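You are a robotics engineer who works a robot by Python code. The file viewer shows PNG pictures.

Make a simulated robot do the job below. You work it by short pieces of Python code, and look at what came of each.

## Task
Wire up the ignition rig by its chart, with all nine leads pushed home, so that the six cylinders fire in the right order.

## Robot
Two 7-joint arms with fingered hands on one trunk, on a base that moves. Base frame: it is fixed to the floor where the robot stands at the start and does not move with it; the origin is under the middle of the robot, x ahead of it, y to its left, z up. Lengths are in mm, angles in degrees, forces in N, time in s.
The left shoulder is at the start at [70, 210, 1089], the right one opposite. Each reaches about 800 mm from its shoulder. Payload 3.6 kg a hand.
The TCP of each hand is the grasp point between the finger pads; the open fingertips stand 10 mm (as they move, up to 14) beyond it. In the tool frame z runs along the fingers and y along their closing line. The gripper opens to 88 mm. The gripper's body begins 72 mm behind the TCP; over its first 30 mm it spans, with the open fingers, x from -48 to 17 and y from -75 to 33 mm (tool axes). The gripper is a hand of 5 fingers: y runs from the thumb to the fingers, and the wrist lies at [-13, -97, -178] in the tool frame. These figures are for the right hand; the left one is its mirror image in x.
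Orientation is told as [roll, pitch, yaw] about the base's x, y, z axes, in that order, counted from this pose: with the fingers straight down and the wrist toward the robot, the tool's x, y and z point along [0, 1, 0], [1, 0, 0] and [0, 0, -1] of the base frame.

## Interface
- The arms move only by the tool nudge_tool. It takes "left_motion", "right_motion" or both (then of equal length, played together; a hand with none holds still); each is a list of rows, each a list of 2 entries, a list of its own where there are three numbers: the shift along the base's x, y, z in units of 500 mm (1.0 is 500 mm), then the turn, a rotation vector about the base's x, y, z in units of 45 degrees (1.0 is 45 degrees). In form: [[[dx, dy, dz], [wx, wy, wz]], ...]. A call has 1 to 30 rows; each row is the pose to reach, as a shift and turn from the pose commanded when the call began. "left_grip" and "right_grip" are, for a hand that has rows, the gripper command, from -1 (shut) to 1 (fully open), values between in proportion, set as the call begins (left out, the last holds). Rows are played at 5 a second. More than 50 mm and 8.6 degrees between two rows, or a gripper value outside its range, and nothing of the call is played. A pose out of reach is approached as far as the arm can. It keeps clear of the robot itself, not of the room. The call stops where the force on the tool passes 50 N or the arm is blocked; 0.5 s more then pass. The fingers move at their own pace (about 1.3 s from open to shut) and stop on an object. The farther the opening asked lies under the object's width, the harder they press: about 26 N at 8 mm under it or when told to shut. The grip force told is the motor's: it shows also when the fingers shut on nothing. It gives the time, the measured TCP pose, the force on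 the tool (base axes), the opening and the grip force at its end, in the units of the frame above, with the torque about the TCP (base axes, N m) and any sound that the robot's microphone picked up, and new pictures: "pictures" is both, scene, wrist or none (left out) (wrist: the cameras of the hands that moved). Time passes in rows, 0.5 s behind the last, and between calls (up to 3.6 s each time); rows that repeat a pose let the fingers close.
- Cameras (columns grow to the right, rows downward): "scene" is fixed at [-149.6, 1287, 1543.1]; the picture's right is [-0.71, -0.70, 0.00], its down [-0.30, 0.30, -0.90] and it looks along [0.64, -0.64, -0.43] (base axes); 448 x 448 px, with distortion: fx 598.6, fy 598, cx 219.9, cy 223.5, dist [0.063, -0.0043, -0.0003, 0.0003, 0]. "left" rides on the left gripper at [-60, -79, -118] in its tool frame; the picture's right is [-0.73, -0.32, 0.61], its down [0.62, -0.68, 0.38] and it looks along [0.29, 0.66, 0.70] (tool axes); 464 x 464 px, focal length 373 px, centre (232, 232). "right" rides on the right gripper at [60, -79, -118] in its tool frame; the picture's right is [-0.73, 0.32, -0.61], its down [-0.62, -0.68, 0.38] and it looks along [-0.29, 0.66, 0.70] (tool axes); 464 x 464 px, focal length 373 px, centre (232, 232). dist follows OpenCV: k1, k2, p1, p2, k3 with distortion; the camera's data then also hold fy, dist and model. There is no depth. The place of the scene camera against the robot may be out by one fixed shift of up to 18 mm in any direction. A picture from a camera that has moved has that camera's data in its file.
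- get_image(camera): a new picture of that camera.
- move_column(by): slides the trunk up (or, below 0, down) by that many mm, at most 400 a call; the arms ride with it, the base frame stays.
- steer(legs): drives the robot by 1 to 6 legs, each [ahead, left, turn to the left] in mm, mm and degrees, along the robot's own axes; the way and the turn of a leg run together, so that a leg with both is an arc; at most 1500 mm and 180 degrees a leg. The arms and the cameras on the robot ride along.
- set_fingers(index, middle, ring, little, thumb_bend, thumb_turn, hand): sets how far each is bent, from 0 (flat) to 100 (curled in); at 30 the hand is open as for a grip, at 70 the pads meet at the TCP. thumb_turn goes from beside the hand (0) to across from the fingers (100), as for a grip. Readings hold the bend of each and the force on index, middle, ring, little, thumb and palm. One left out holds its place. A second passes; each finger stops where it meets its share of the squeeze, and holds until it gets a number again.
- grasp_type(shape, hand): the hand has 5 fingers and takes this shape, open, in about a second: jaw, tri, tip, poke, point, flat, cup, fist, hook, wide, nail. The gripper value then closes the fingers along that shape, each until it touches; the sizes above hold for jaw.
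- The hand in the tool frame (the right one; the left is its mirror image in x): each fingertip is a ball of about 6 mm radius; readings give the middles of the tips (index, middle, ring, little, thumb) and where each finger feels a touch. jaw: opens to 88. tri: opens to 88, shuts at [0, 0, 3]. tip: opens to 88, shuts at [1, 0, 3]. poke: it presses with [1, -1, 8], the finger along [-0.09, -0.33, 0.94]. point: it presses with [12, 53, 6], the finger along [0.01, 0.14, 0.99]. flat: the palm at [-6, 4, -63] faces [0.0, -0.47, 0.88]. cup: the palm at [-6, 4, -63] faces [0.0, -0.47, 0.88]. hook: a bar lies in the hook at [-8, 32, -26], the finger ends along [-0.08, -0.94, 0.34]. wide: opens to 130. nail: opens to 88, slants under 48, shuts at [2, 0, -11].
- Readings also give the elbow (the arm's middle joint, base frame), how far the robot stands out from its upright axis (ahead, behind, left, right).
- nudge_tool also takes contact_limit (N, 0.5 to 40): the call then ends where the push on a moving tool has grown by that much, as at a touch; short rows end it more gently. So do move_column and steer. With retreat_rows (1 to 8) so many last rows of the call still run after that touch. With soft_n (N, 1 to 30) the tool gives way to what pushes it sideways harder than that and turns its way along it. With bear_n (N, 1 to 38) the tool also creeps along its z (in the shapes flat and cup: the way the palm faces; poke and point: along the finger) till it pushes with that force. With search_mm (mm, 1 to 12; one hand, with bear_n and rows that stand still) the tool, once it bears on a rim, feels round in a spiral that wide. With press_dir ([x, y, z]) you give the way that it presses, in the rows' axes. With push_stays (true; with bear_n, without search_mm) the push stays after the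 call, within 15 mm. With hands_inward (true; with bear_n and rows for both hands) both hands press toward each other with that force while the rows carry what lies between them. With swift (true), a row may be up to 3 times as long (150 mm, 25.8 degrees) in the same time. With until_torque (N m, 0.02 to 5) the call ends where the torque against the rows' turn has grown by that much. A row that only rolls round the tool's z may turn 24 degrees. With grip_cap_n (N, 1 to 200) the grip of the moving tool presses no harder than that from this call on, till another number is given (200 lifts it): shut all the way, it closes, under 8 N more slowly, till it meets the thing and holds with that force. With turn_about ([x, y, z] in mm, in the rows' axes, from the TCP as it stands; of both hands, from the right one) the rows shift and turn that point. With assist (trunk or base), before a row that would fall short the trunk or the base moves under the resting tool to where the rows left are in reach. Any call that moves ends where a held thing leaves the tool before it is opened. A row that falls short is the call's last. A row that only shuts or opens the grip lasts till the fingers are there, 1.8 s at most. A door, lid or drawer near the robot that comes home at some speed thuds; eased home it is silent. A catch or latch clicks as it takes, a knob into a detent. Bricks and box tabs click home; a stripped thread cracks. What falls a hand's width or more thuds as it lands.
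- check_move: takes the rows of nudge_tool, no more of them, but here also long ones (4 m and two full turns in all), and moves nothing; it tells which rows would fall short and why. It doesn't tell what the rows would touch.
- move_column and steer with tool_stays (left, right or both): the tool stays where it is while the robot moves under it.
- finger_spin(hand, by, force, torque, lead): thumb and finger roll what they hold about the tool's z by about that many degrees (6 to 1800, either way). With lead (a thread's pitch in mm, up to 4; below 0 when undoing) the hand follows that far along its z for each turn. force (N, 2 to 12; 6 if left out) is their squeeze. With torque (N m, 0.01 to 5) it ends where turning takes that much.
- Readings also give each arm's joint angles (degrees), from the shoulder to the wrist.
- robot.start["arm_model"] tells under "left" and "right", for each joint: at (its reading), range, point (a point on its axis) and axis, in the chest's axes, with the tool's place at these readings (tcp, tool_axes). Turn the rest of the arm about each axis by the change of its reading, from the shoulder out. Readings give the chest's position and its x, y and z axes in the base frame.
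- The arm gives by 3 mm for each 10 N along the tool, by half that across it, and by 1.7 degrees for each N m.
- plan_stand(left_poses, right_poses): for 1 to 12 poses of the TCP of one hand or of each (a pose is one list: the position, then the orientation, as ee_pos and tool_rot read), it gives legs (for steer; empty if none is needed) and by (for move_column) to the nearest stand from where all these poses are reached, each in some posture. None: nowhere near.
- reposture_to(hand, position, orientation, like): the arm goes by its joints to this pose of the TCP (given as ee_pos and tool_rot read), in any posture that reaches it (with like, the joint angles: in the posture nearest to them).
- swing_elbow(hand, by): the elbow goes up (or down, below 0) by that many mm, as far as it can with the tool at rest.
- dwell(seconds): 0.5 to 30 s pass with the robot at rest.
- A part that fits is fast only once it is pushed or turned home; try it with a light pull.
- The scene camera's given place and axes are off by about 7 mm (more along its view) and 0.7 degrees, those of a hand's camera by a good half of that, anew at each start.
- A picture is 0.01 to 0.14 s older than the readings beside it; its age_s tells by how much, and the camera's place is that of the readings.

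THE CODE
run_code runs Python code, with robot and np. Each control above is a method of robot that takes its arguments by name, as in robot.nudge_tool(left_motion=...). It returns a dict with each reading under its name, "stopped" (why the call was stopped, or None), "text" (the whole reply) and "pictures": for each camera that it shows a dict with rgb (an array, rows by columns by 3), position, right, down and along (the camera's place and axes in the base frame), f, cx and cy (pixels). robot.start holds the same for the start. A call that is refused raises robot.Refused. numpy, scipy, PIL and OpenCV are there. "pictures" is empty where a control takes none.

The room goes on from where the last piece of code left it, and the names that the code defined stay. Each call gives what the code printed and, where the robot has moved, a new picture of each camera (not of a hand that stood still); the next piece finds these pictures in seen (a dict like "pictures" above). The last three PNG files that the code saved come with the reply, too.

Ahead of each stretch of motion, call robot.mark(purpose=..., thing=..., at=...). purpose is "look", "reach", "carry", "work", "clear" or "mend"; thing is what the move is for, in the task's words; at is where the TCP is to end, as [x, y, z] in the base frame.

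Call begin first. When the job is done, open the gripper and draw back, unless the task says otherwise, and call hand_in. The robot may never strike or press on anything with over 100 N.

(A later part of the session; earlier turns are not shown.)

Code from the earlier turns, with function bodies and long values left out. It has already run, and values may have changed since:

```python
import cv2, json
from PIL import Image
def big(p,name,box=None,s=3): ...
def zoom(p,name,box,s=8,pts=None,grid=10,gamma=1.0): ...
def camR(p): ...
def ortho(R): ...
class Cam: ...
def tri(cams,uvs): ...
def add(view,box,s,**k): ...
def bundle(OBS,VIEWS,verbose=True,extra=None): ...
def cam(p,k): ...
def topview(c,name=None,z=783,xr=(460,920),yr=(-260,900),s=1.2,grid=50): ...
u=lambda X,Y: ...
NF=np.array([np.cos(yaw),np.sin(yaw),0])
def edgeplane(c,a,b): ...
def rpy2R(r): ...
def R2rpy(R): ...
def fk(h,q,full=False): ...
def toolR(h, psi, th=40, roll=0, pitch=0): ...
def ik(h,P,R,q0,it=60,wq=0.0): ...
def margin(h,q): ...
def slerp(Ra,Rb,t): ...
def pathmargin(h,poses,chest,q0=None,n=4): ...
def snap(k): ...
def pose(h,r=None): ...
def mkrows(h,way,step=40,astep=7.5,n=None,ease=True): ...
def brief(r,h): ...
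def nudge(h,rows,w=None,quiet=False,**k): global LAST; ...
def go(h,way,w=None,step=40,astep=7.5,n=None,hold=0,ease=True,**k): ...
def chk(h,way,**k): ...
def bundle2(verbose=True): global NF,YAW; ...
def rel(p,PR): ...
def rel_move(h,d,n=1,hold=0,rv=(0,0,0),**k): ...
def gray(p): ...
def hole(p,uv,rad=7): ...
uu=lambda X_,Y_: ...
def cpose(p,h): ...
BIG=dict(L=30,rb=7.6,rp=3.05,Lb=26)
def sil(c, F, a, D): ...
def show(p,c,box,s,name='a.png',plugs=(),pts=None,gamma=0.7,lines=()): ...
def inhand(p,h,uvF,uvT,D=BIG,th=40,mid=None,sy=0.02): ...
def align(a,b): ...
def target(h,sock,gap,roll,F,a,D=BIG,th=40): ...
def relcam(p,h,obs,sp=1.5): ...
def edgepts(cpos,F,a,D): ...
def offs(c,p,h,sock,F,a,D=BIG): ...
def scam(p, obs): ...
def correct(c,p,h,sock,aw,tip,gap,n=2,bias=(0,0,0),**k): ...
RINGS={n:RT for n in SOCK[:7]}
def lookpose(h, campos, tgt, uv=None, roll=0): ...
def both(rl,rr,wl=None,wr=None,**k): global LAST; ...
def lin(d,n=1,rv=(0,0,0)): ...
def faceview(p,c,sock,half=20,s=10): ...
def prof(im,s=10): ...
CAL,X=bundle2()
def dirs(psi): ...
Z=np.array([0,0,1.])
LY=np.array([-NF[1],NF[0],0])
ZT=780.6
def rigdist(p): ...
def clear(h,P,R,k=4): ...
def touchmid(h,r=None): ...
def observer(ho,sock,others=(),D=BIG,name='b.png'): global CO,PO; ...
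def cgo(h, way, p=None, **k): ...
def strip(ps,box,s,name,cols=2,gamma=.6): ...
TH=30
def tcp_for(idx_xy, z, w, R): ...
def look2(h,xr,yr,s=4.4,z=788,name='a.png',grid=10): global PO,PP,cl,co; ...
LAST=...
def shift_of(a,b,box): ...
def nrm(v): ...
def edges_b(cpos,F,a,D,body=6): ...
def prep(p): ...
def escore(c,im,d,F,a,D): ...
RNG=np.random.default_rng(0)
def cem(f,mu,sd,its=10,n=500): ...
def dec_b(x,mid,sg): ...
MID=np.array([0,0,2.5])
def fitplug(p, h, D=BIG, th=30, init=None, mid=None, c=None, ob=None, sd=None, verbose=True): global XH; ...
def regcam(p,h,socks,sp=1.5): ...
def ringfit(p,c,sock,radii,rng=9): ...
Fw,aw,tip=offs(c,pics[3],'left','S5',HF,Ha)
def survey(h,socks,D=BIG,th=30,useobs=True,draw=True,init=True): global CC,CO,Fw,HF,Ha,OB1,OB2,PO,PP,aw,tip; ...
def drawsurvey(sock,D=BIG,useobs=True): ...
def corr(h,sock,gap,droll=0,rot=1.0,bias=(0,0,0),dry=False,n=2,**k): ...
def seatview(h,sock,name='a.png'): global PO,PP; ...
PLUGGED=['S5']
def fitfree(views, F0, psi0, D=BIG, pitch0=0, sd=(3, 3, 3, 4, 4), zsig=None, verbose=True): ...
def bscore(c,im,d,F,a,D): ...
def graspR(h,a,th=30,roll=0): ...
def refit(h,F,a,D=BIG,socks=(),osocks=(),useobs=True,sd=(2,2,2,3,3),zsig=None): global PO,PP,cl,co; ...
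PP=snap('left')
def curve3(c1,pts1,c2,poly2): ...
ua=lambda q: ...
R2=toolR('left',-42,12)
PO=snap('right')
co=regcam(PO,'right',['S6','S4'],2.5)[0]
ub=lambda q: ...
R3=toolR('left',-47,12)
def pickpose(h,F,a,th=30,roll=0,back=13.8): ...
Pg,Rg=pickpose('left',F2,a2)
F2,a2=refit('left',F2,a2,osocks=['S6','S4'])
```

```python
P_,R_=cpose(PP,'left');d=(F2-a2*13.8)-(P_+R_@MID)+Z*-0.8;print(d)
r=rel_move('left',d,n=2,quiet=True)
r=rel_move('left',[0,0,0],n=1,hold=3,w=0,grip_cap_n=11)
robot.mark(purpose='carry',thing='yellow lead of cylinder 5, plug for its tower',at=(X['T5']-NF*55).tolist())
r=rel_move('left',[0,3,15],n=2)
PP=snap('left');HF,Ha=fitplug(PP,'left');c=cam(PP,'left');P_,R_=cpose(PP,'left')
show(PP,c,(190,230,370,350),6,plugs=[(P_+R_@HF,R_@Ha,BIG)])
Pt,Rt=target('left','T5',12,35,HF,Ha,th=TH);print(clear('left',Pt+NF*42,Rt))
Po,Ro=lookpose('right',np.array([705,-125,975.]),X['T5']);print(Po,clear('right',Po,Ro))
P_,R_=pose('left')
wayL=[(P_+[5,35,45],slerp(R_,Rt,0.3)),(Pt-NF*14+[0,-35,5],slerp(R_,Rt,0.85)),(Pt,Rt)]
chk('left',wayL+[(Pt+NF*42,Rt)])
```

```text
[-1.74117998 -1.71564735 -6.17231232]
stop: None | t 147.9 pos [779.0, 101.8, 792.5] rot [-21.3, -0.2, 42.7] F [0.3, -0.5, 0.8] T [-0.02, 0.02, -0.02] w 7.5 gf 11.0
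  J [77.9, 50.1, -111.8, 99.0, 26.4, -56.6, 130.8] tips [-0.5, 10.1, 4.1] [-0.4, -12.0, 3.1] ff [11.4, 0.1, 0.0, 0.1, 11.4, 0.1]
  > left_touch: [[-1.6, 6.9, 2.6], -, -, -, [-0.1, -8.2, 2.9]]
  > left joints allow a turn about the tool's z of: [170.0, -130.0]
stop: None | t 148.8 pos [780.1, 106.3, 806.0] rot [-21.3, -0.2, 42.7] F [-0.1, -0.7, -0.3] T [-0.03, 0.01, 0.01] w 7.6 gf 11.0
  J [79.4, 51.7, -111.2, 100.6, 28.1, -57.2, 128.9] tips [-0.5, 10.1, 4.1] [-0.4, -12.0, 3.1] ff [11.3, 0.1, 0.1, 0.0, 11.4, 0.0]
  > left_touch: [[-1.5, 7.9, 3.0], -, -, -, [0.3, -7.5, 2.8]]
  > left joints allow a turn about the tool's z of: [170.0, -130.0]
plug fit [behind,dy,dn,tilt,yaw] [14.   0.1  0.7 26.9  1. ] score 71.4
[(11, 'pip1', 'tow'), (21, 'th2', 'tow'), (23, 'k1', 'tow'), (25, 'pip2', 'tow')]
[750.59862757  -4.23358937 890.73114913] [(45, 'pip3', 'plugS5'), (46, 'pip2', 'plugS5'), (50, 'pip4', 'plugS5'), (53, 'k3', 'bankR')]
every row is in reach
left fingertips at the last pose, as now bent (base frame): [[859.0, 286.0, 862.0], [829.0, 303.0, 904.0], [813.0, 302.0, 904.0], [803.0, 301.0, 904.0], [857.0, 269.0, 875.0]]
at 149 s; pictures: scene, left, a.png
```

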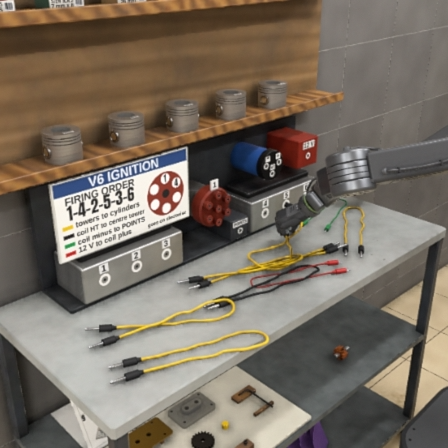

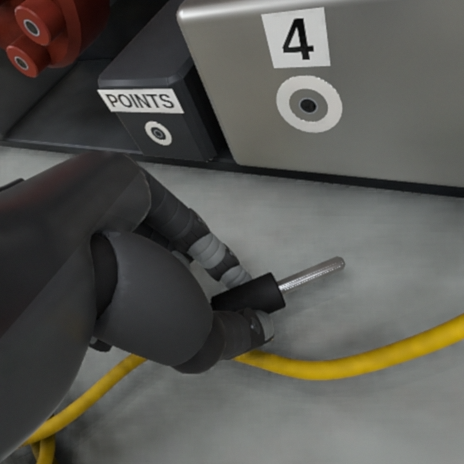

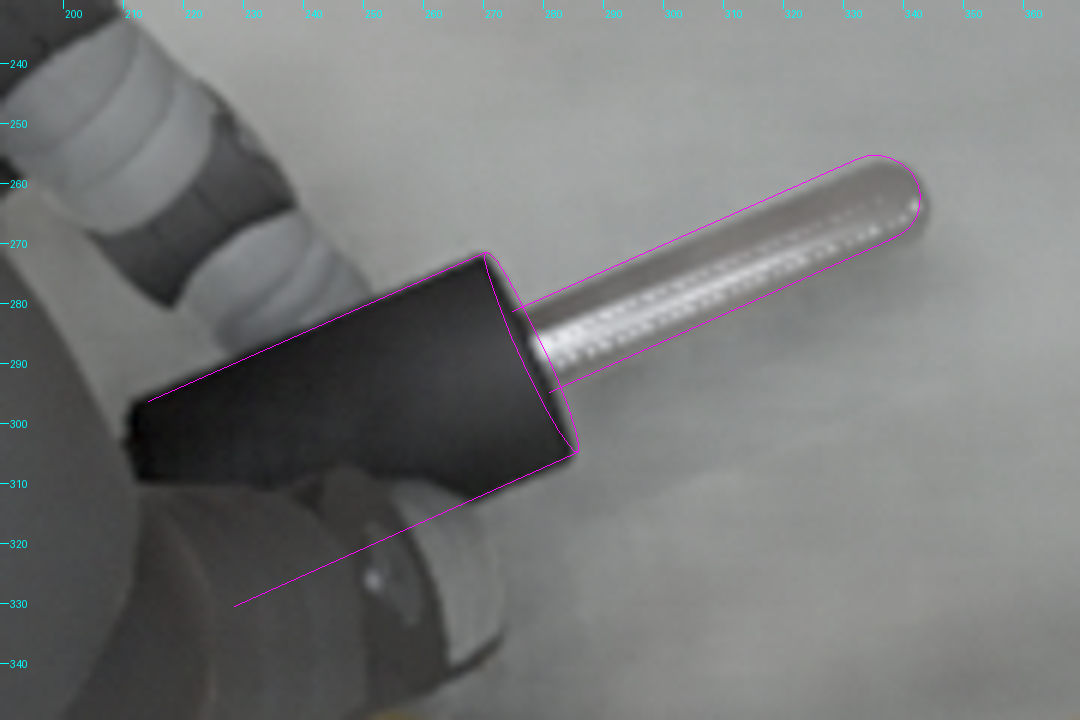

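```python
def escore(c,im,d,F,a,D):
    Q,N,W=edges_b(c.pos,F,a,D);q=c.proj(Q);nn=nrm(c.proj(Q+N*.1)-q)*d
    A=(q+nn).astype(np.float32);B_=(q-nn).astype(np.float32)
    g=np.linalg.norm(cv2.remap(im,A[...,0],A[...,1],cv2.INTER_LINEAR)-cv2.remap(im,B_[...,0],B_[...,1],cv2.INTER_LINEAR),axis=-1)
    return ((np.log1p(g/0.6)+0.08*g)*W).sum(-1)
def cem(f,mu,sd,its=14,n=500):
    mu=np.array(mu,float);C=np.diag(np.array(sd,float)**2);best=mu[None];K=50
    wt=np.log(K+1)-np.log(np.arange(1,K+1));wt/=wt.sum()
    for i in range(its):
        x=np.vstack([best,RNG.multivariate_normal(mu,C,n*(4 if i==0 else 1))]);s=f(x,i>=its//3);o=np.argsort(-s);e=x[o[:K]];best=x[o[:5]]
        m2=wt@e;dd=e-(mu*0.6+m2*0.4);C=0.2*C+1.25*(dd.T*wt)@dd+1e-5*np.eye(len(mu));mu=m2
    return mu,f(mu[None],True)[0]
for k in range(2): HF,Ha=fitplug(PP,'left',th=26)
Pt,Rt=target('left','T5',12,35,HF,Ha,th=TH)
wayL=[(P_+[5,35,45],slerp(R_,Rt,0.3)),(Pt-NF*14+[0,-35,5],slerp(R_,Rt,0.85)),(Pt,Rt)]
r=both(mkrows('left',wayL,step=14,astep=6),mkrows('right',[([760,-130,895],None),(Po,Ro)],step=30))
survey('left',['T5','T3','TC','T2','T6','T4'])
```

```text
plug fit [behind,dy,dn,tilt,yaw] [13.8 -0.4 -0.2 25.4 -1.2] score 104.4
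plug fit [behind,dy,dn,tilt,yaw] [13.8 -0.4 -0.2 25.4 -1.2] score 104.3
stop: None | t 157.1 pos [815.6, 280.9, 869.9] rot [-24.5, 34.9, 88.9] F [0.4, -0.9, 1.0] T [0.01, -0.01, 0.04] w 7.6 gf 10.6
  J [83.5, 61.2, -99.2, 71.9, 82.4, -56.5, 117.9] tips [-0.5, 10.1, 4.1] [-0.4, -12.0, 3.1] ff [11.4, 0.1, 0.0, 0.1, 11.5, 0.0]
  > left_touch: [[-1.1, 7.0, 3.5], -, -, -, [-0.7, -8.5, 2.3]]
  > left joints allow a turn about the tool's z of: [130.0, -40.0]
  > right joints allow a turn about the tool's z of: [40.0, -60.0]
stop: None | t 157.1 pos [749.4, -3.6, 891.3] rot [81.6, 5.8, 12.9] F [-0.2, -0.7, -0.2] T [-0.02, 0.01, 0.05] w 29.8 gf 0.1
  J [63.5, 17.9, -95.3, 75.0, -136.9, -9.5, -66.5] tips [0.3, 21.9, 4.1] [-0.7, -21.7, 1.7] ff [0.0, 0.0, 0.0, 0.1, 0.1, 0.1]
  > left_touch: [[-1.1, 7.0, 3.5], -, -, -, [-0.7, -8.5, 2.3]]
  > left joints allow a turn about the tool's z of: [130.0, -40.0]
  > right joints allow a turn about the tool's z of: [40.0, -60.0]
left T5 [-1.4  2.1] 1.17; T3 [-1.4  2.1] 1.43; TC [-1.4  2.8] 1.78; T2 [-1.2  2.8] 1.47; T6 [-1.2  2.6] 1.90; cam shift [ 0.8  0.6 -0.5] [-0.04 -0.07  0.03] res 0.6
right T5 [1.  1.2] 0.24; T3 [-2.2 -2.6] 0.18; TC [0.8 1.2] 0.36; T2 [1.3 1.1] 0.47; T6 [7.5 3.1] 0.34; T4 [1.  1.2] 0.56; 
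plug fit [behind,dy,dn,tilt,yaw] [13.9 -0.7 -0.9 19.5  8.2] score 114.8
tip rel socket: in -12.3 left 9.7 up 2.5 | axis yaw 10.9 pitch -0.4
plug fit [behind,dy,dn,tilt,yaw] [13.1  0.8  1.5  7.2  0.7] score 193.4
tip rel socket: in -13.9 left 9.9 up 10.4 | axis yaw 11.6 pitch 13.8
at 157 s; pictures: scene, right, left, a.png
```

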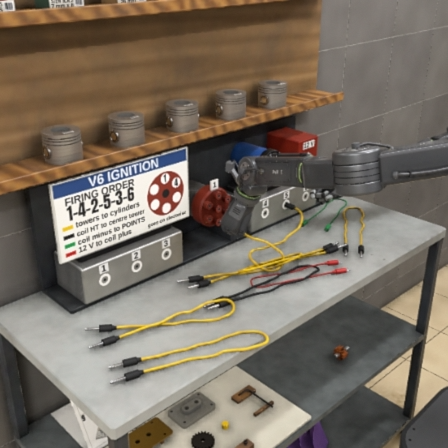

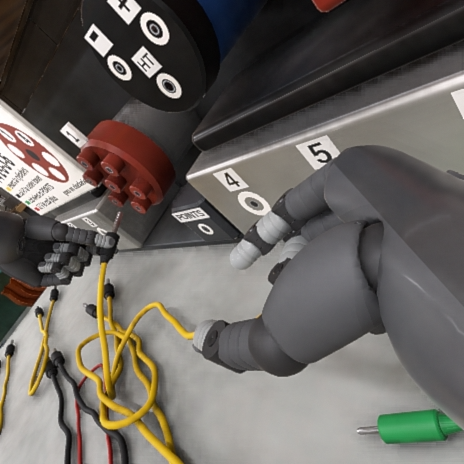

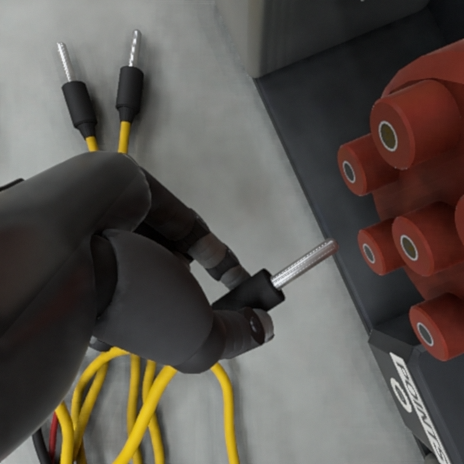

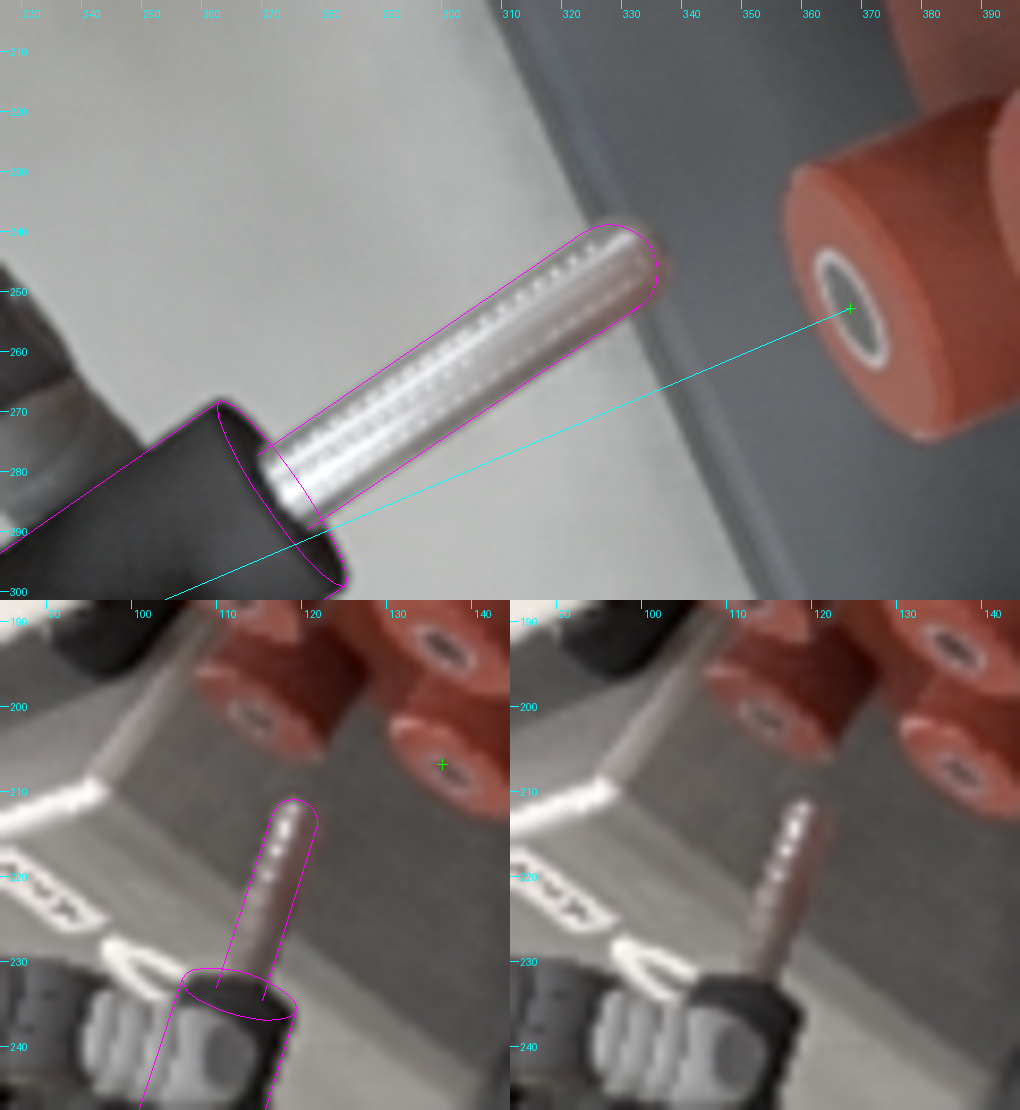

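```python
import inspect
PP=snap('left');PO=snap('right');PS=snap('scene')
ims=[Image.fromarray(np.asarray(p['rgb']).astype(np.uint8)).resize((700,700),Image.BICUBIC) for p in (PP,PO)]
W=Image.new('RGB',(1400,700));W.paste(ims[0],(0,0));W.paste(ims[1],(700,0));W.save('b.png')
Image.fromarray(np.asarray(PS['rgb']).astype(np.uint8)).resize((1000,1000),Image.BICUBIC).save('c.png')
survey('left',['T5','T3','TC','T2','T6','T4'],th=15)
print(LAST['text'])
```

```text
left T5 [-1.4  2.1] 1.15; T3 [-1.4  2.1] 1.41; TC [-1.4  2.8] 1.77; T2 [-1.2  2.8] 1.45; T6 [-1.2  2.6] 1.88; cam shift [ 0.8  0.6 -0.5] [-0.04 -0.07  0.03] res 0.6
right T5 [-2.4 -2.6] 0.24; T3 [-2.2 -2.6] 0.18; TC [0.8 1.2] 0.37; T2 [1.3 1.1] 0.48; T6 [7.3 3.1] 0.35; T4 [1.  1.2] 0.57; 
plug fit [behind,dy,dn,tilt,yaw] [13.9  0.3  0.5 14.6  3.7] score 113.0
tip rel socket: in -12.2 left 9.1 up 5.9 | axis yaw 10.0 pitch 6.2
plug fit [behind,dy,dn,tilt,yaw] [13.   0.8  1.6  7.   0.6] score 199.3
tip rel socket: in -13.9 left 10.0 up 10.5 | axis yaw 11.6 pitch 14.1
time_s: 157.1
left_ee_pos: [815.6, 280.9, 869.9]
left_tool_rot: [-24.5, 34.9, 88.9]
left_wrist_force: [0.4, -0.9, 1.0]
left_wrist_torque: [0.01, -0.01, 0.04]
left_gripper_width: 7.6
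left_gripper_force: 10.6
left_shape: tip
left_bend: [65.0, 100.0, 100.0, 100.0, 65.0, 100.0]
left_finger forces: [11.4, 0.1, 0.0, 0.1, 11.5, 0.0]
left_fingertips: [[-0.5, 10.1, 4.1], [6.5, -1.6, -48.4], [20.4, -4.2, -55.9], [31.2, -5.3, -59.3], [-0.4, -12.0, 3.1]]
left_touch: [[-1.1, 7.0, 3.5], -, -, -, [-0.7, -8.5, 2.3]]
left_joint angles: [83.5, 61.2, -99.2, 71.9, 82.4, -56.5, 117.9]
left_elbow: [441.5, 316.7, 1134.1]
right_ee_pos: [749.4, -3.6, 891.3]
right_tool_rot: [81.6, 5.8, 12.9]
right_wrist_force: [-0.2, -0.7, -0.2]
right_wrist_torque: [-0.02, 0.01, 0.05]
right_gripper_width: 29.8
right_gripper_force: 0.1
right_shape: tip
right_bend: [55.0, 93.0, 95.0, 96.0, 54.0, 100.0]
right_finger forces: [0.0, 0.0, 0.0, 0.1, 0.1, 0.1]
right_fingertips: [[0.3, 21.9, 4.1], [-7.0, -3.3, -39.2], [-21.5, -5.7, -46.5], [-30.9, -7.5, -52.1], [-0.7, -21.7, 1.7]]
right_joint angles: [63.5, 17.9, -95.3, 75.0, -136.9, -9.5, -66.5]
right_elbow: [541.3, -426.6, 1018.4]
left joints allow a turn about the tool's z of: [130.0, -40.0]
right joints allow a turn about the tool's z of: [40.0, -60.0]
trunk travel left (down, up): [-693.0, 247.0]
robot x, y, heading: [208.0, -152.5, 0.2]
stands out: [628.0, 267.0, 531.0, 344.0]
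chest position: [206.9, -149.3, 1156.9]
chest axes: [[1.0, 0.0016, -0.0032], [-0.0016, 1.0, -0.0013], [0.0032, 0.0013, 1.0]]
at 157 s; pictures: b.png, c.png, a.png
```

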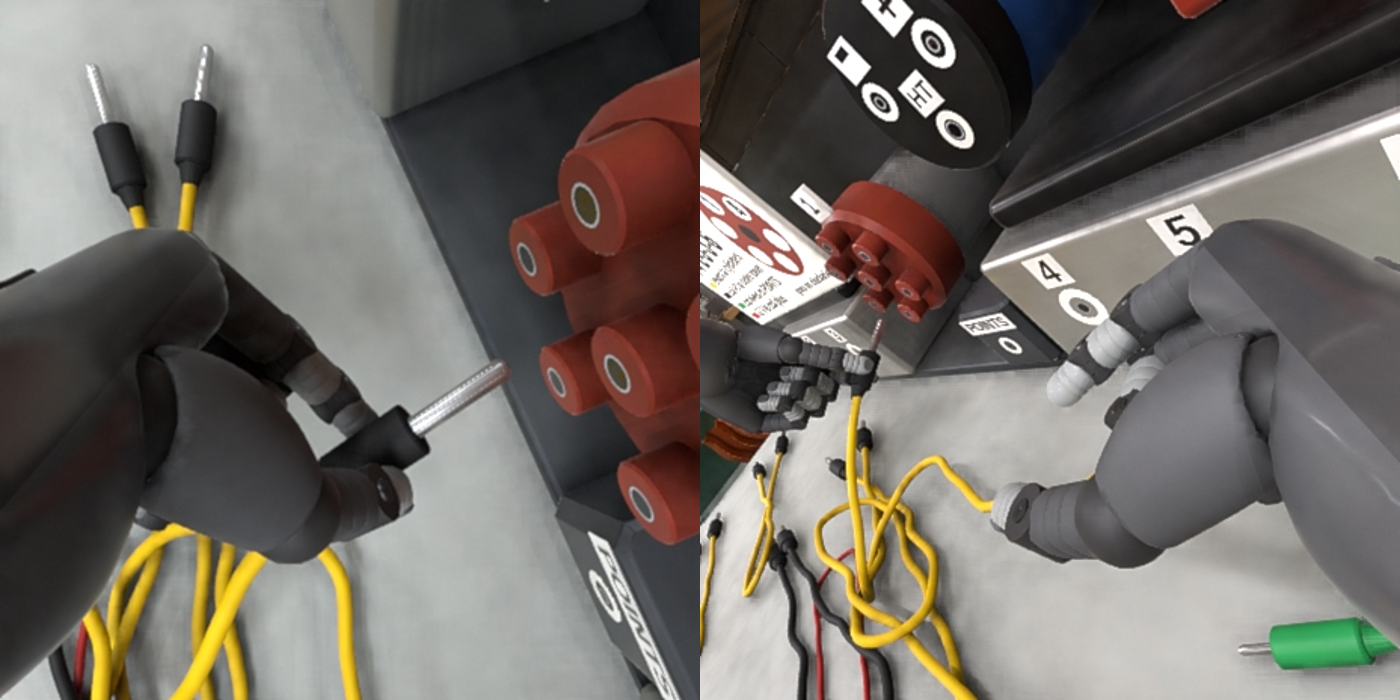

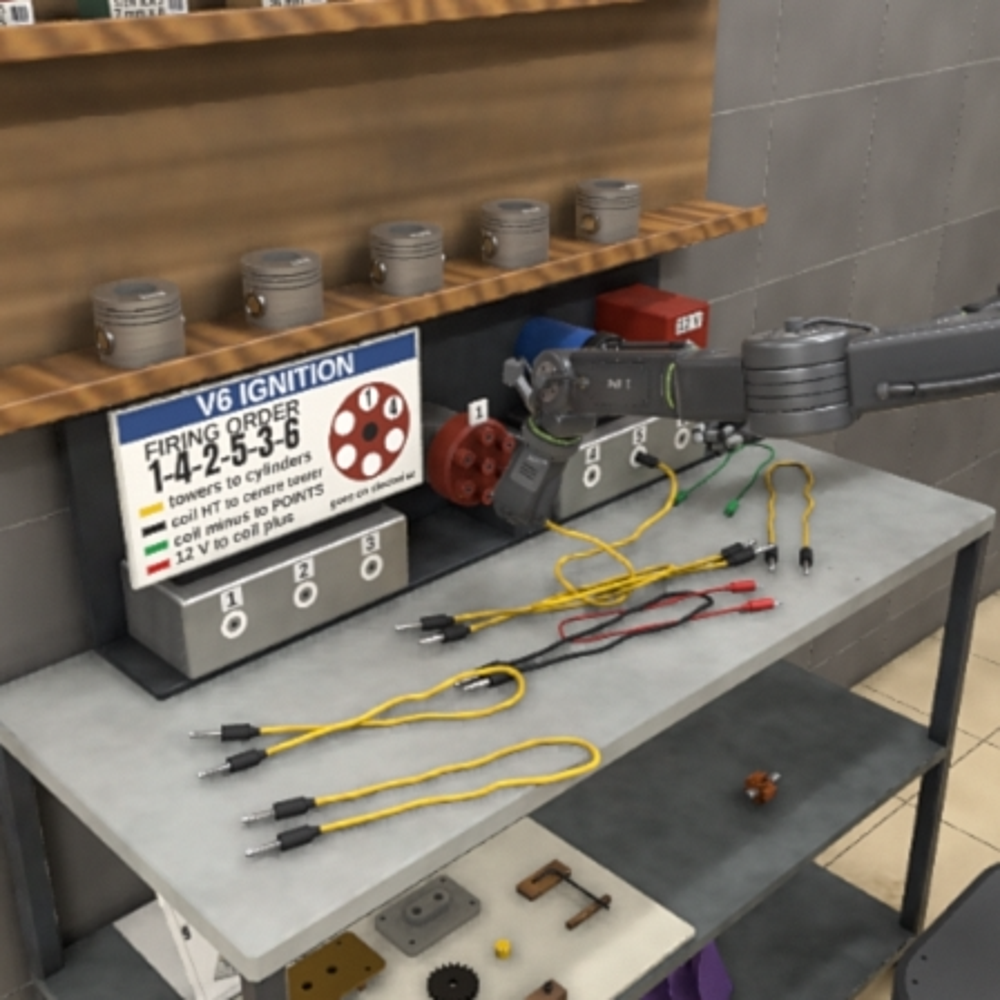

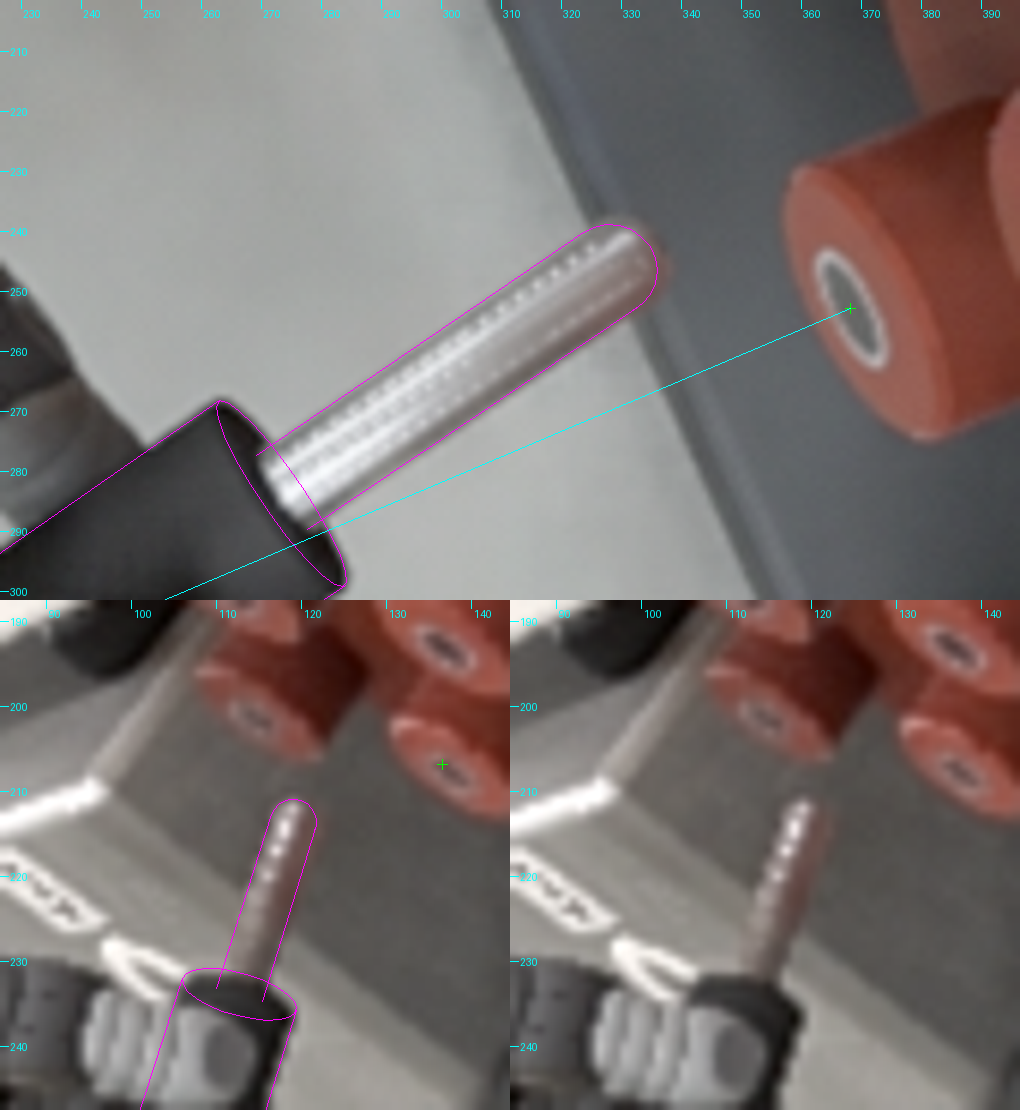

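```python
def ringmap(p,c,sock,G):
    g=cv2.GaussianBlur(np.sqrt(np.asarray(p['rgb']).astype(np.float32)+8),(0,0),0.6).mean(2);t=np.linspace(0,2*np.pi,40,endpoint=False)
    dr=np.outer(np.cos(t),LY)+np.outer(np.sin(t),[0,0,1]);q=[];nn=[];sg=[]
    for rr,s in RINGS[sock]:
        a=c.proj(X[sock]+dr*rr);tg=np.roll(a,-1,0)-np.roll(a,1,0);b=nrm(np.stack([tg[:,1],-tg[:,0]],1));b*=np.sign((b*(a-a.mean(0))).sum(1))[:,None];q.append(a);nn.append(b);sg+=[s]*len(t)
    q=np.vstack(q);nn=np.vstack(nn)*.7;sg=np.array(sg)
    A=(q+nn+G[:,None]).astype(np.float32);B_=(q-nn+G[:,None]).astype(np.float32)
    return np.arcsinh(sg*(cv2.remap(g,A[...,0],A[...,1],cv2.INTER_LINEAR)-cv2.remap(g,B_[...,0],B_[...,1],cv2.INTER_LINEAR))/0.7).mean(1)
def regobs(p,h,socks,rng=3.5):
    c=cam(p,h);ok=[n for n in socks if n not in PLUGGED and all(8<v<456 for v in c.proj(X[n])) and (X[n]-c.pos)@c.R[:,2]>20]
    if not ok: print(h,'no socket in view');return c,{}
    d=np.zeros(2)
    for R_,st in((rng,.25),(.3,.05)):
        k=np.arange(-R_,R_+1e-6,st);G=d+np.stack(np.meshgrid(k,k),-1).reshape(-1,2)
        M=np.array([ringmap(p,c,n,G) for n in ok]);w=np.ones(len(ok));w[0]=2
        i=np.argmax(w@np.maximum(M,0)**1.5);d=G[i]
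    print(h,'joint shift',d.round(2),dict(zip(ok,M[:,i].round(2))))
    c.cx+=d[0];c.cy+=d[1];return c,{}
def survey(h,socks,D=BIG,th=30,useobs=True,draw=True,init=True,osocks=None):
    global PP,CC,PO,CO,Fw,aw,tip,HF,Ha,OB1,OB2
    ho='right' if h=='left' else 'left';sock=socks[0]
    PP=snap(h);PO=snap(ho) if useobs else None
    CC,OB1=regcam(PP,h,[s for s in socks if s not in PLUGGED])
    if useobs: CO,OB2=regobs(PO,ho,osocks or socks)
    HF,Ha=fitplug(PP,h,D,th=th,c=CC,init=XH if init else None);Fw,aw,tip=offs(CC,PP,h,sock,HF,Ha,D)
    if useobs:
        HF,Ha=fitplug(PP,h,D,th=th,c=CC,ob=(PO,CO),init=XH,sd=[1,.8,1.5,7,3]);Fw,aw,tip=offs(CC,PP,h,sock,HF,Ha,D)
    if draw: drawsurvey(sock,D,useobs)
survey('left',['T5','T3','TC','T2','T6','T4'],th=10)
corr('left','T5',3,dry=True)
```

```text
left T5 [-1.4  2.1] 1.13; T3 [-1.4  2.1] 1.40; TC [-1.4  2.8] 1.75; T2 [-1.2  2.8] 1.44; T6 [-1.2  2.6] 1.86; cam shift [ 0.8  0.6 -0.5] [-0.04 -0.07  0.03] res 0.6
right joint shift [1.1  1.15] {'T5': np.float64(0.28), 'T3': np.float64(0.19), 'TC': np.float64(0.39), 'T2': np.float64(0.52), 'T6': np.float64(0.08), 'T4': np.float64(0.67)}
plug fit [behind,dy,dn,tilt,yaw] [13.9  0.3  0.5 14.3  3.6] score 112.0
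tip rel socket: in -12.2 left 9.1 up 6.1 | axis yaw 10.0 pitch 6.4
plug fit [behind,dy,dn,tilt,yaw] [13.5 -0.1  0.1  7.2  0.6] score 202.8
tip rel socket: in -13.9 left 10.0 up 12.2 | axis yaw 11.5 pitch 13.9
shift [ 9.5 -1.6 -1.5] turn [  0.6  14.  -11.6]
[(2, 'pip1', 'tow'), (5, 'th1', 'tow'), (6, 'k1', 'tow'), (6, 'palm1', 'tow')]
left hand would fall short: row 6 (row 6: the arm is stretched; short by 6.0 mm and 0.0 degrees; the last pose is in reach with the trunk moved by -50.0 mm; with assist the robot looks for a place from which the rows are in reach)
left fingertips at the last pose, as now bent (base frame): [[860.0, 285.0, 859.0], [846.0, 305.0, 908.0], [831.0, 306.0, 913.0], [821.0, 308.0, 915.0], [858.0, 267.0, 872.0]]
at 157 s; pictures: scene, a.png
```

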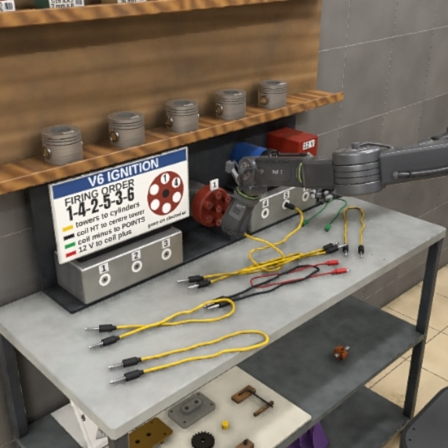

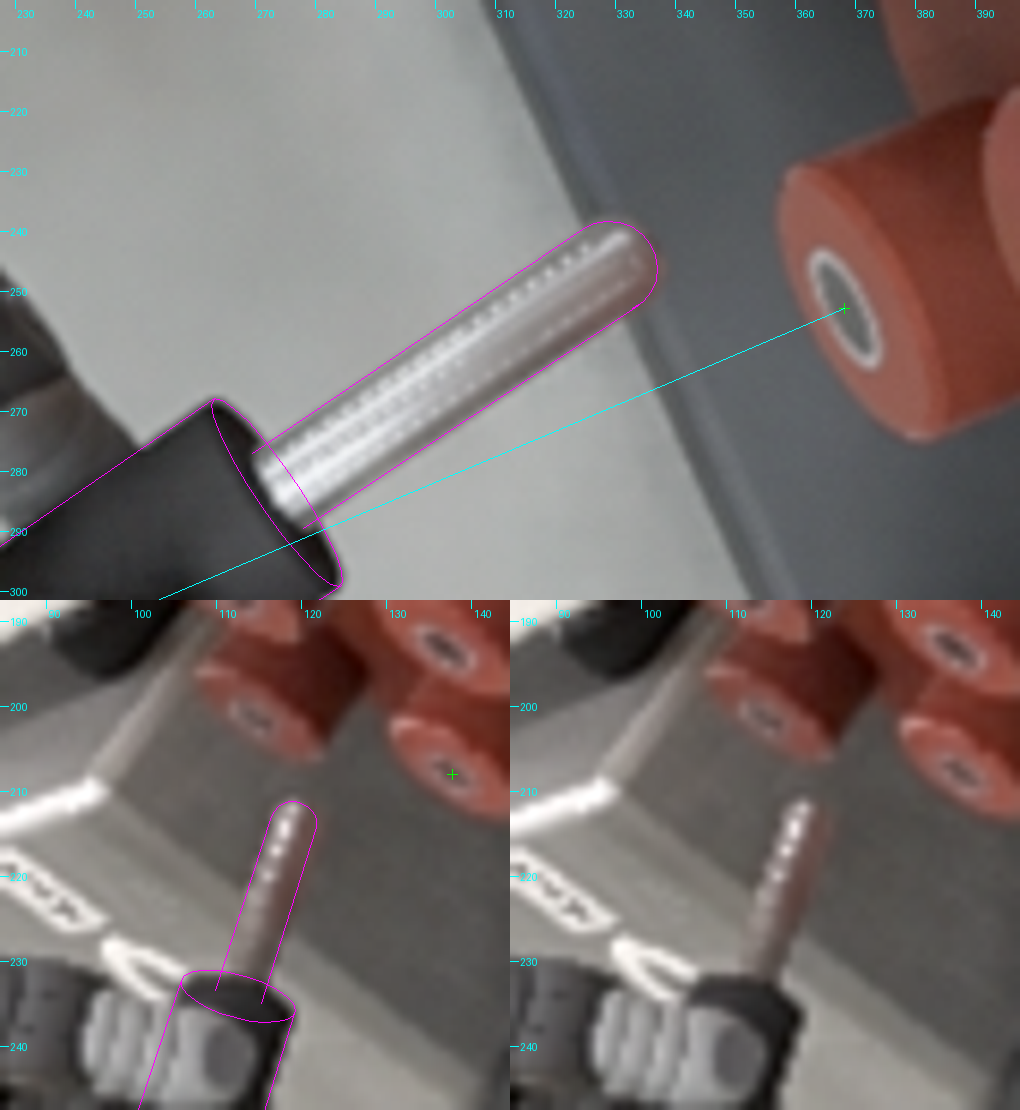

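```python
robot.mark(purpose='carry',thing='yellow lead for cylinder 5, second plug to its tower',at=[824,279,868])
LAST=robot.move_column(by=-80,tool_stays='both');brief(LAST,'left');brief(LAST,'right')
survey('left',['T5','T3','TC','T2','T6','T4'],th=10,draw=False)
corr('left','T5',5,rot=0.85,dry=True)
corr('left','T5',5,rot=0.85)
survey('left',['T5','T3','TC','T2','T6','T4'],th=10)
```

```text
stop: None | t 158.9 pos [812.9, 281.6, 870.2] rot [-24.9, 35.2, 88.6] F [0.2, -0.8, -0.8] T [0.0, -0.04, 0.02] w 7.6 gf 10.6
  J [93.6, 63.6, -99.5, 75.5, 84.7, -65.6, 117.2] tips [-0.5, 10.1, 4.1] [-0.4, -12.0, 3.1] ff [11.3, 0.0, 0.0, 0.1, 11.5, 0.1]
  > left_touch: [[-0.6, 7.3, 2.9], -, -, -, [-0.2, -7.4, 2.5]]
stop: None | t 158.9 pos [750.4, -3.1, 891.2] rot [81.5, 5.8, 12.9] F [-0.2, -1.0, 0.1] T [0.04, 0.0, 0.05] w 29.8 gf 0.0
  J [70.3, 21.9, -92.0, 85.7, -145.5, -0.4, -52.9] tips [0.3, 21.9, 4.1] [-0.7, -21.7, 1.7] ff [0.0, 0.0, 0.0, 0.0, 0.1, 0.0]
  > left_touch: [[-0.6, 7.3, 2.9], -, -, -, [-0.2, -7.4, 2.5]]
left T5 [-4.9  4.1] 1.17; T3 [-5.1  5.8] 1.36; TC [-6.6  5.3] 1.70; T2 [-6.1  3.4] 1.39; T6 [-7.2  8.3] 1.78; cam shift [1.6 1.  2.1] [-0.   -0.08 -0.04] res 0.5
right joint shift [ 0.45 -0.15] {'T5': np.float64(0.21), 'T3': np.float64(0.24), 'TC': np.float64(0.25), 'T2': np.float64(0.48), 'T6': np.float64(0.06), 'T4': np.float64(0.69)}
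plug fit [behind,dy,dn,tilt,yaw] [13.4 -0.2  0.   4.  -0.8] score 123.6
tip rel socket: in -14.8 left 10.0 up 15.7 | axis yaw 12.2 pitch 17.5
plug fit [behind,dy,dn,tilt,yaw] [13.5 -0.1  0.1  6.3  0.5] score 197.8
tip rel socket: in -14.1 left 10.0 up 13.6 | axis yaw 12.1 pitch 14.9
shift [ 7.3 -2.4 -3.9] turn [  0.5  12.8 -10.4]
[(3, 'pip1', 'tow'), (7, 'k1', 'tow'), (7, 'th1', 'tow'), (8, 'palm1', 'tow')]
every row is in reach
left fingertips at the last pose, as now bent (base frame): [[859.0, 284.0, 857.0], [844.0, 304.0, 906.0], [829.0, 305.0, 910.0], [819.0, 306.0, 913.0], [857.0, 267.0, 871.0]]
shift [ 7.3 -2.4 -3.9] turn [  0.5  12.8 -10.4]
stop: None | t 160.4 pos [822.5, 279.1, 865.7] rot [-9.0, 35.0, 87.4] F [0.8, -1.3, -0.5] T [0.03, -0.04, 0.04] w 6.6 gf 11.1
  J [94.0, 51.1, -101.4, 53.8, 94.6, -77.4, 95.0] tips [-0.5, 10.1, 4.1] [0.8, -11.9, 3.3] ff [11.1, 0.0, 0.0, 0.1, 11.2, 0.1]
  > left_touch: [[-1.4, 7.1, 3.3], -, -, -, [0.8, -8.0, 3.7]]
  > left joints allow a turn about the tool's z of: [120.0, -10.0]
left T5 [7.1 7.1] 0.14; T3 [ 7.6 -3. ] 0.16; TC [10.1  1.6] 0.25; T2 [-4.4  4.1] 0.15; T6 [-7.   5.3] 0.26; 
right joint shift [1.3 0.4] {'T5': np.float64(0.18), 'T3': np.float64(0.18), 'TC': np.float64(0.35), 'T2': np.float64(0.4), 'T6': np.float64(0.1), 'T4': np.float64(0.57)}
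plug fit [behind,dy,dn,tilt,yaw] [13.2 -0.2  0.1  5.5  0.5] score 143.3
tip rel socket: in -7.1 left -0.3 up -0.1 | axis yaw 2.1 pitch 2.7
plug fit [behind,dy,dn,tilt,yaw] [13.3 -0.3 -0.1  4.3 -0.2] score 200.4
tip rel socket: in -7.1 left -0.2 up 1.2 | axis yaw 2.2 pitch 4.1
at 160 s; pictures: scene, left, a.png
```

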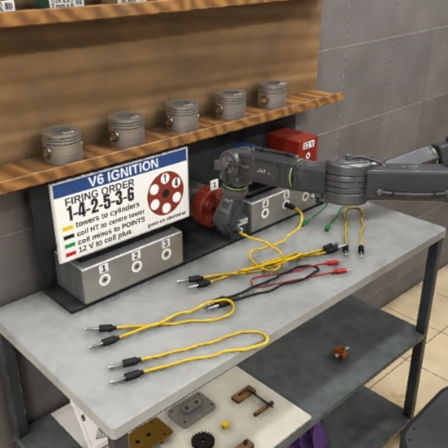

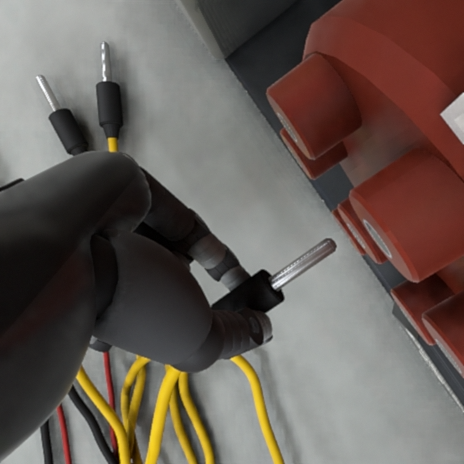

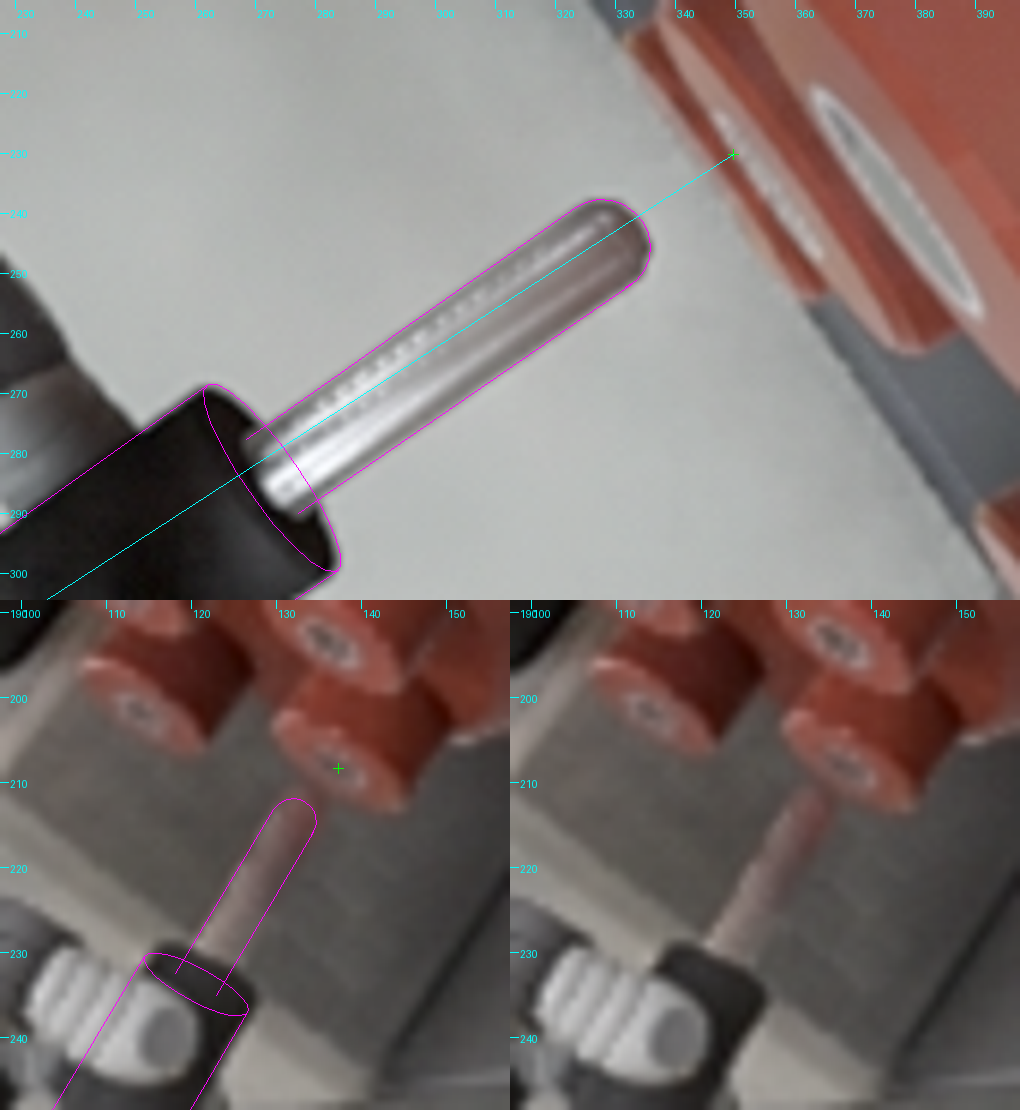

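```python
TOW=['T1','T2','T3','T4','T5','T6','TC']
def circ(n,r,u=0,k=48):
    t=np.linspace(0,2*np.pi,k,endpoint=False);dr=np.outer(np.cos(t),LY)+np.outer(np.sin(t),[0,0,1]);return X[n]+NF*u+dr*r,dr
def towvis(pos,Q,own,rt=10.2):
    # which of the points Q are not hidden by another tower
    v=np.ones(len(Q),bool)
    for n in TOW:
        if n==own: continue
        s=np.linspace(0.004,1,150)[None,:,None];Pt=Q[:,None]+(pos-Q)[:,None]*s-X[n];u_=Pt@NF;rr=np.linalg.norm(Pt-u_[...,None]*NF,axis=-1)
        v&=~((u_>0)&(u_<14)&(rr<rt+.3)).any(1)
    return v
def regtow(p,h,rt=None,sd=1.5,names=TOW,draw=None):
    c0=cam(p,h);I=prep(p);Qs=[];Ns=[];isr=[]
    for n in names:
        for r,flag in((3.45,0),(4.6,0),(10.0,1)):
            if n in PLUGGED and not flag: continue
            Q,dr=circ(n,r);v=towvis(c0.pos,Q,n);q=c0.proj(Q);v&=(q>6).all(1)&(q<458).all(1)
            if (X[n]-c0.pos)@NF<3: v[:]=False
            Qs.append(Q[v]);Ns.append(dr[v]);isr+=[flag]*v.sum()
        vv=X[n]-c0.pos;s=nrm(np.cross(NF,vv))
        for sg in(1,-1):
            Q=X[n]+sg*s*10+NF*np.linspace(1,9,9)[:,None];v=towvis(c0.pos,Q,n);q=c0.proj(Q);v&=(q>6).all(1)&(q<458).all(1)
            Qs.append(Q[v]);Ns.append(np.tile(sg*s,(v.sum(),1)));isr+=[2]*v.sum()
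    Q=np.vstack(Qs);N=np.vstack(Ns);isr=np.array(isr)
    Tn=np.where((isr==2)[:,None],NF,np.cross(NF,N));tg=c0.proj(Q+Tn*.1)-c0.proj(Q);ln=np.linalg.norm(tg,axis=1);wt=np.clip(ln/np.percentile(ln,90),0.1,1);tg=nrm(tg);nn=np.stack([tg[:,1],-tg[:,0]],1)
    def f(x,fine):
        q=c0.proj(Q[None]+N[None]*((isr>0)[None,:,None]*(x[:,3]-10)[:,None,None])-x[:,None,:3]);d=0.8 if fine else 1.4
        A=(q+nn*d).astype(np.float32);B_=(q-nn*d).astype(np.float32);im=I[fine]
        g=np.linalg.norm(cv2.remap(im,A[...,0],A[...,1],cv2.INTER_LINEAR)-cv2.remap(im,B_[...,0],B_[...,1],cv2.INTER_LINEAR),axis=-1)
        return (np.log1p(g/0.5)*wt).sum(1)-0.5*(x[:,:3]**2).sum(1)/sd**2-(0 if rt is None else 0.5*((x[:,3]-rt)/.02)**2)
    x,s=cem(f,[0,0,0,rt or 10.2],[sd,sd,sd,.03 if rt else .5],its=12,n=200);c=cam(p,h);c.pos=c.pos+x[:3]
    print(h,'tower fit: cam shift',x.round(2),'score/pt %.2f'%(s/wt.sum()))
    if draw:
        q=c.proj(X['T5']);show(p,c,(q[0]-110,q[1]-180,464,q[1]+150),3.2,draw,pts=None,lines=[circ(n,r)[0] for n in names for r in(x[3],4.6) if (X[n]-c.pos)@c.R[:,2]>20])
    return c
CC=regtow(PP,'left',draw='b.png')
HF,Ha=fitplug(PP,'left',BIG,th=6,c=CC,ob=(PO,CO),init=XH,sd=[1,.8,1.5,7,3]);Fw,aw,tip=offs(CC,PP,'left','T5',HF,Ha,BIG);drawsurvey('T5')
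```

```text
left tower fit: cam shift [ 1.19  0.37 -0.29 10.45] score/pt 1.35
plug fit [behind,dy,dn,tilt,yaw] [13.2 -0.3 -0.1  3.3 -0.7] score 208.1
tip rel socket: in -6.1 left 0.3 up 1.7 | axis yaw 2.3 pitch 5.1
at 160 s; pictures: b.png, a.png
```

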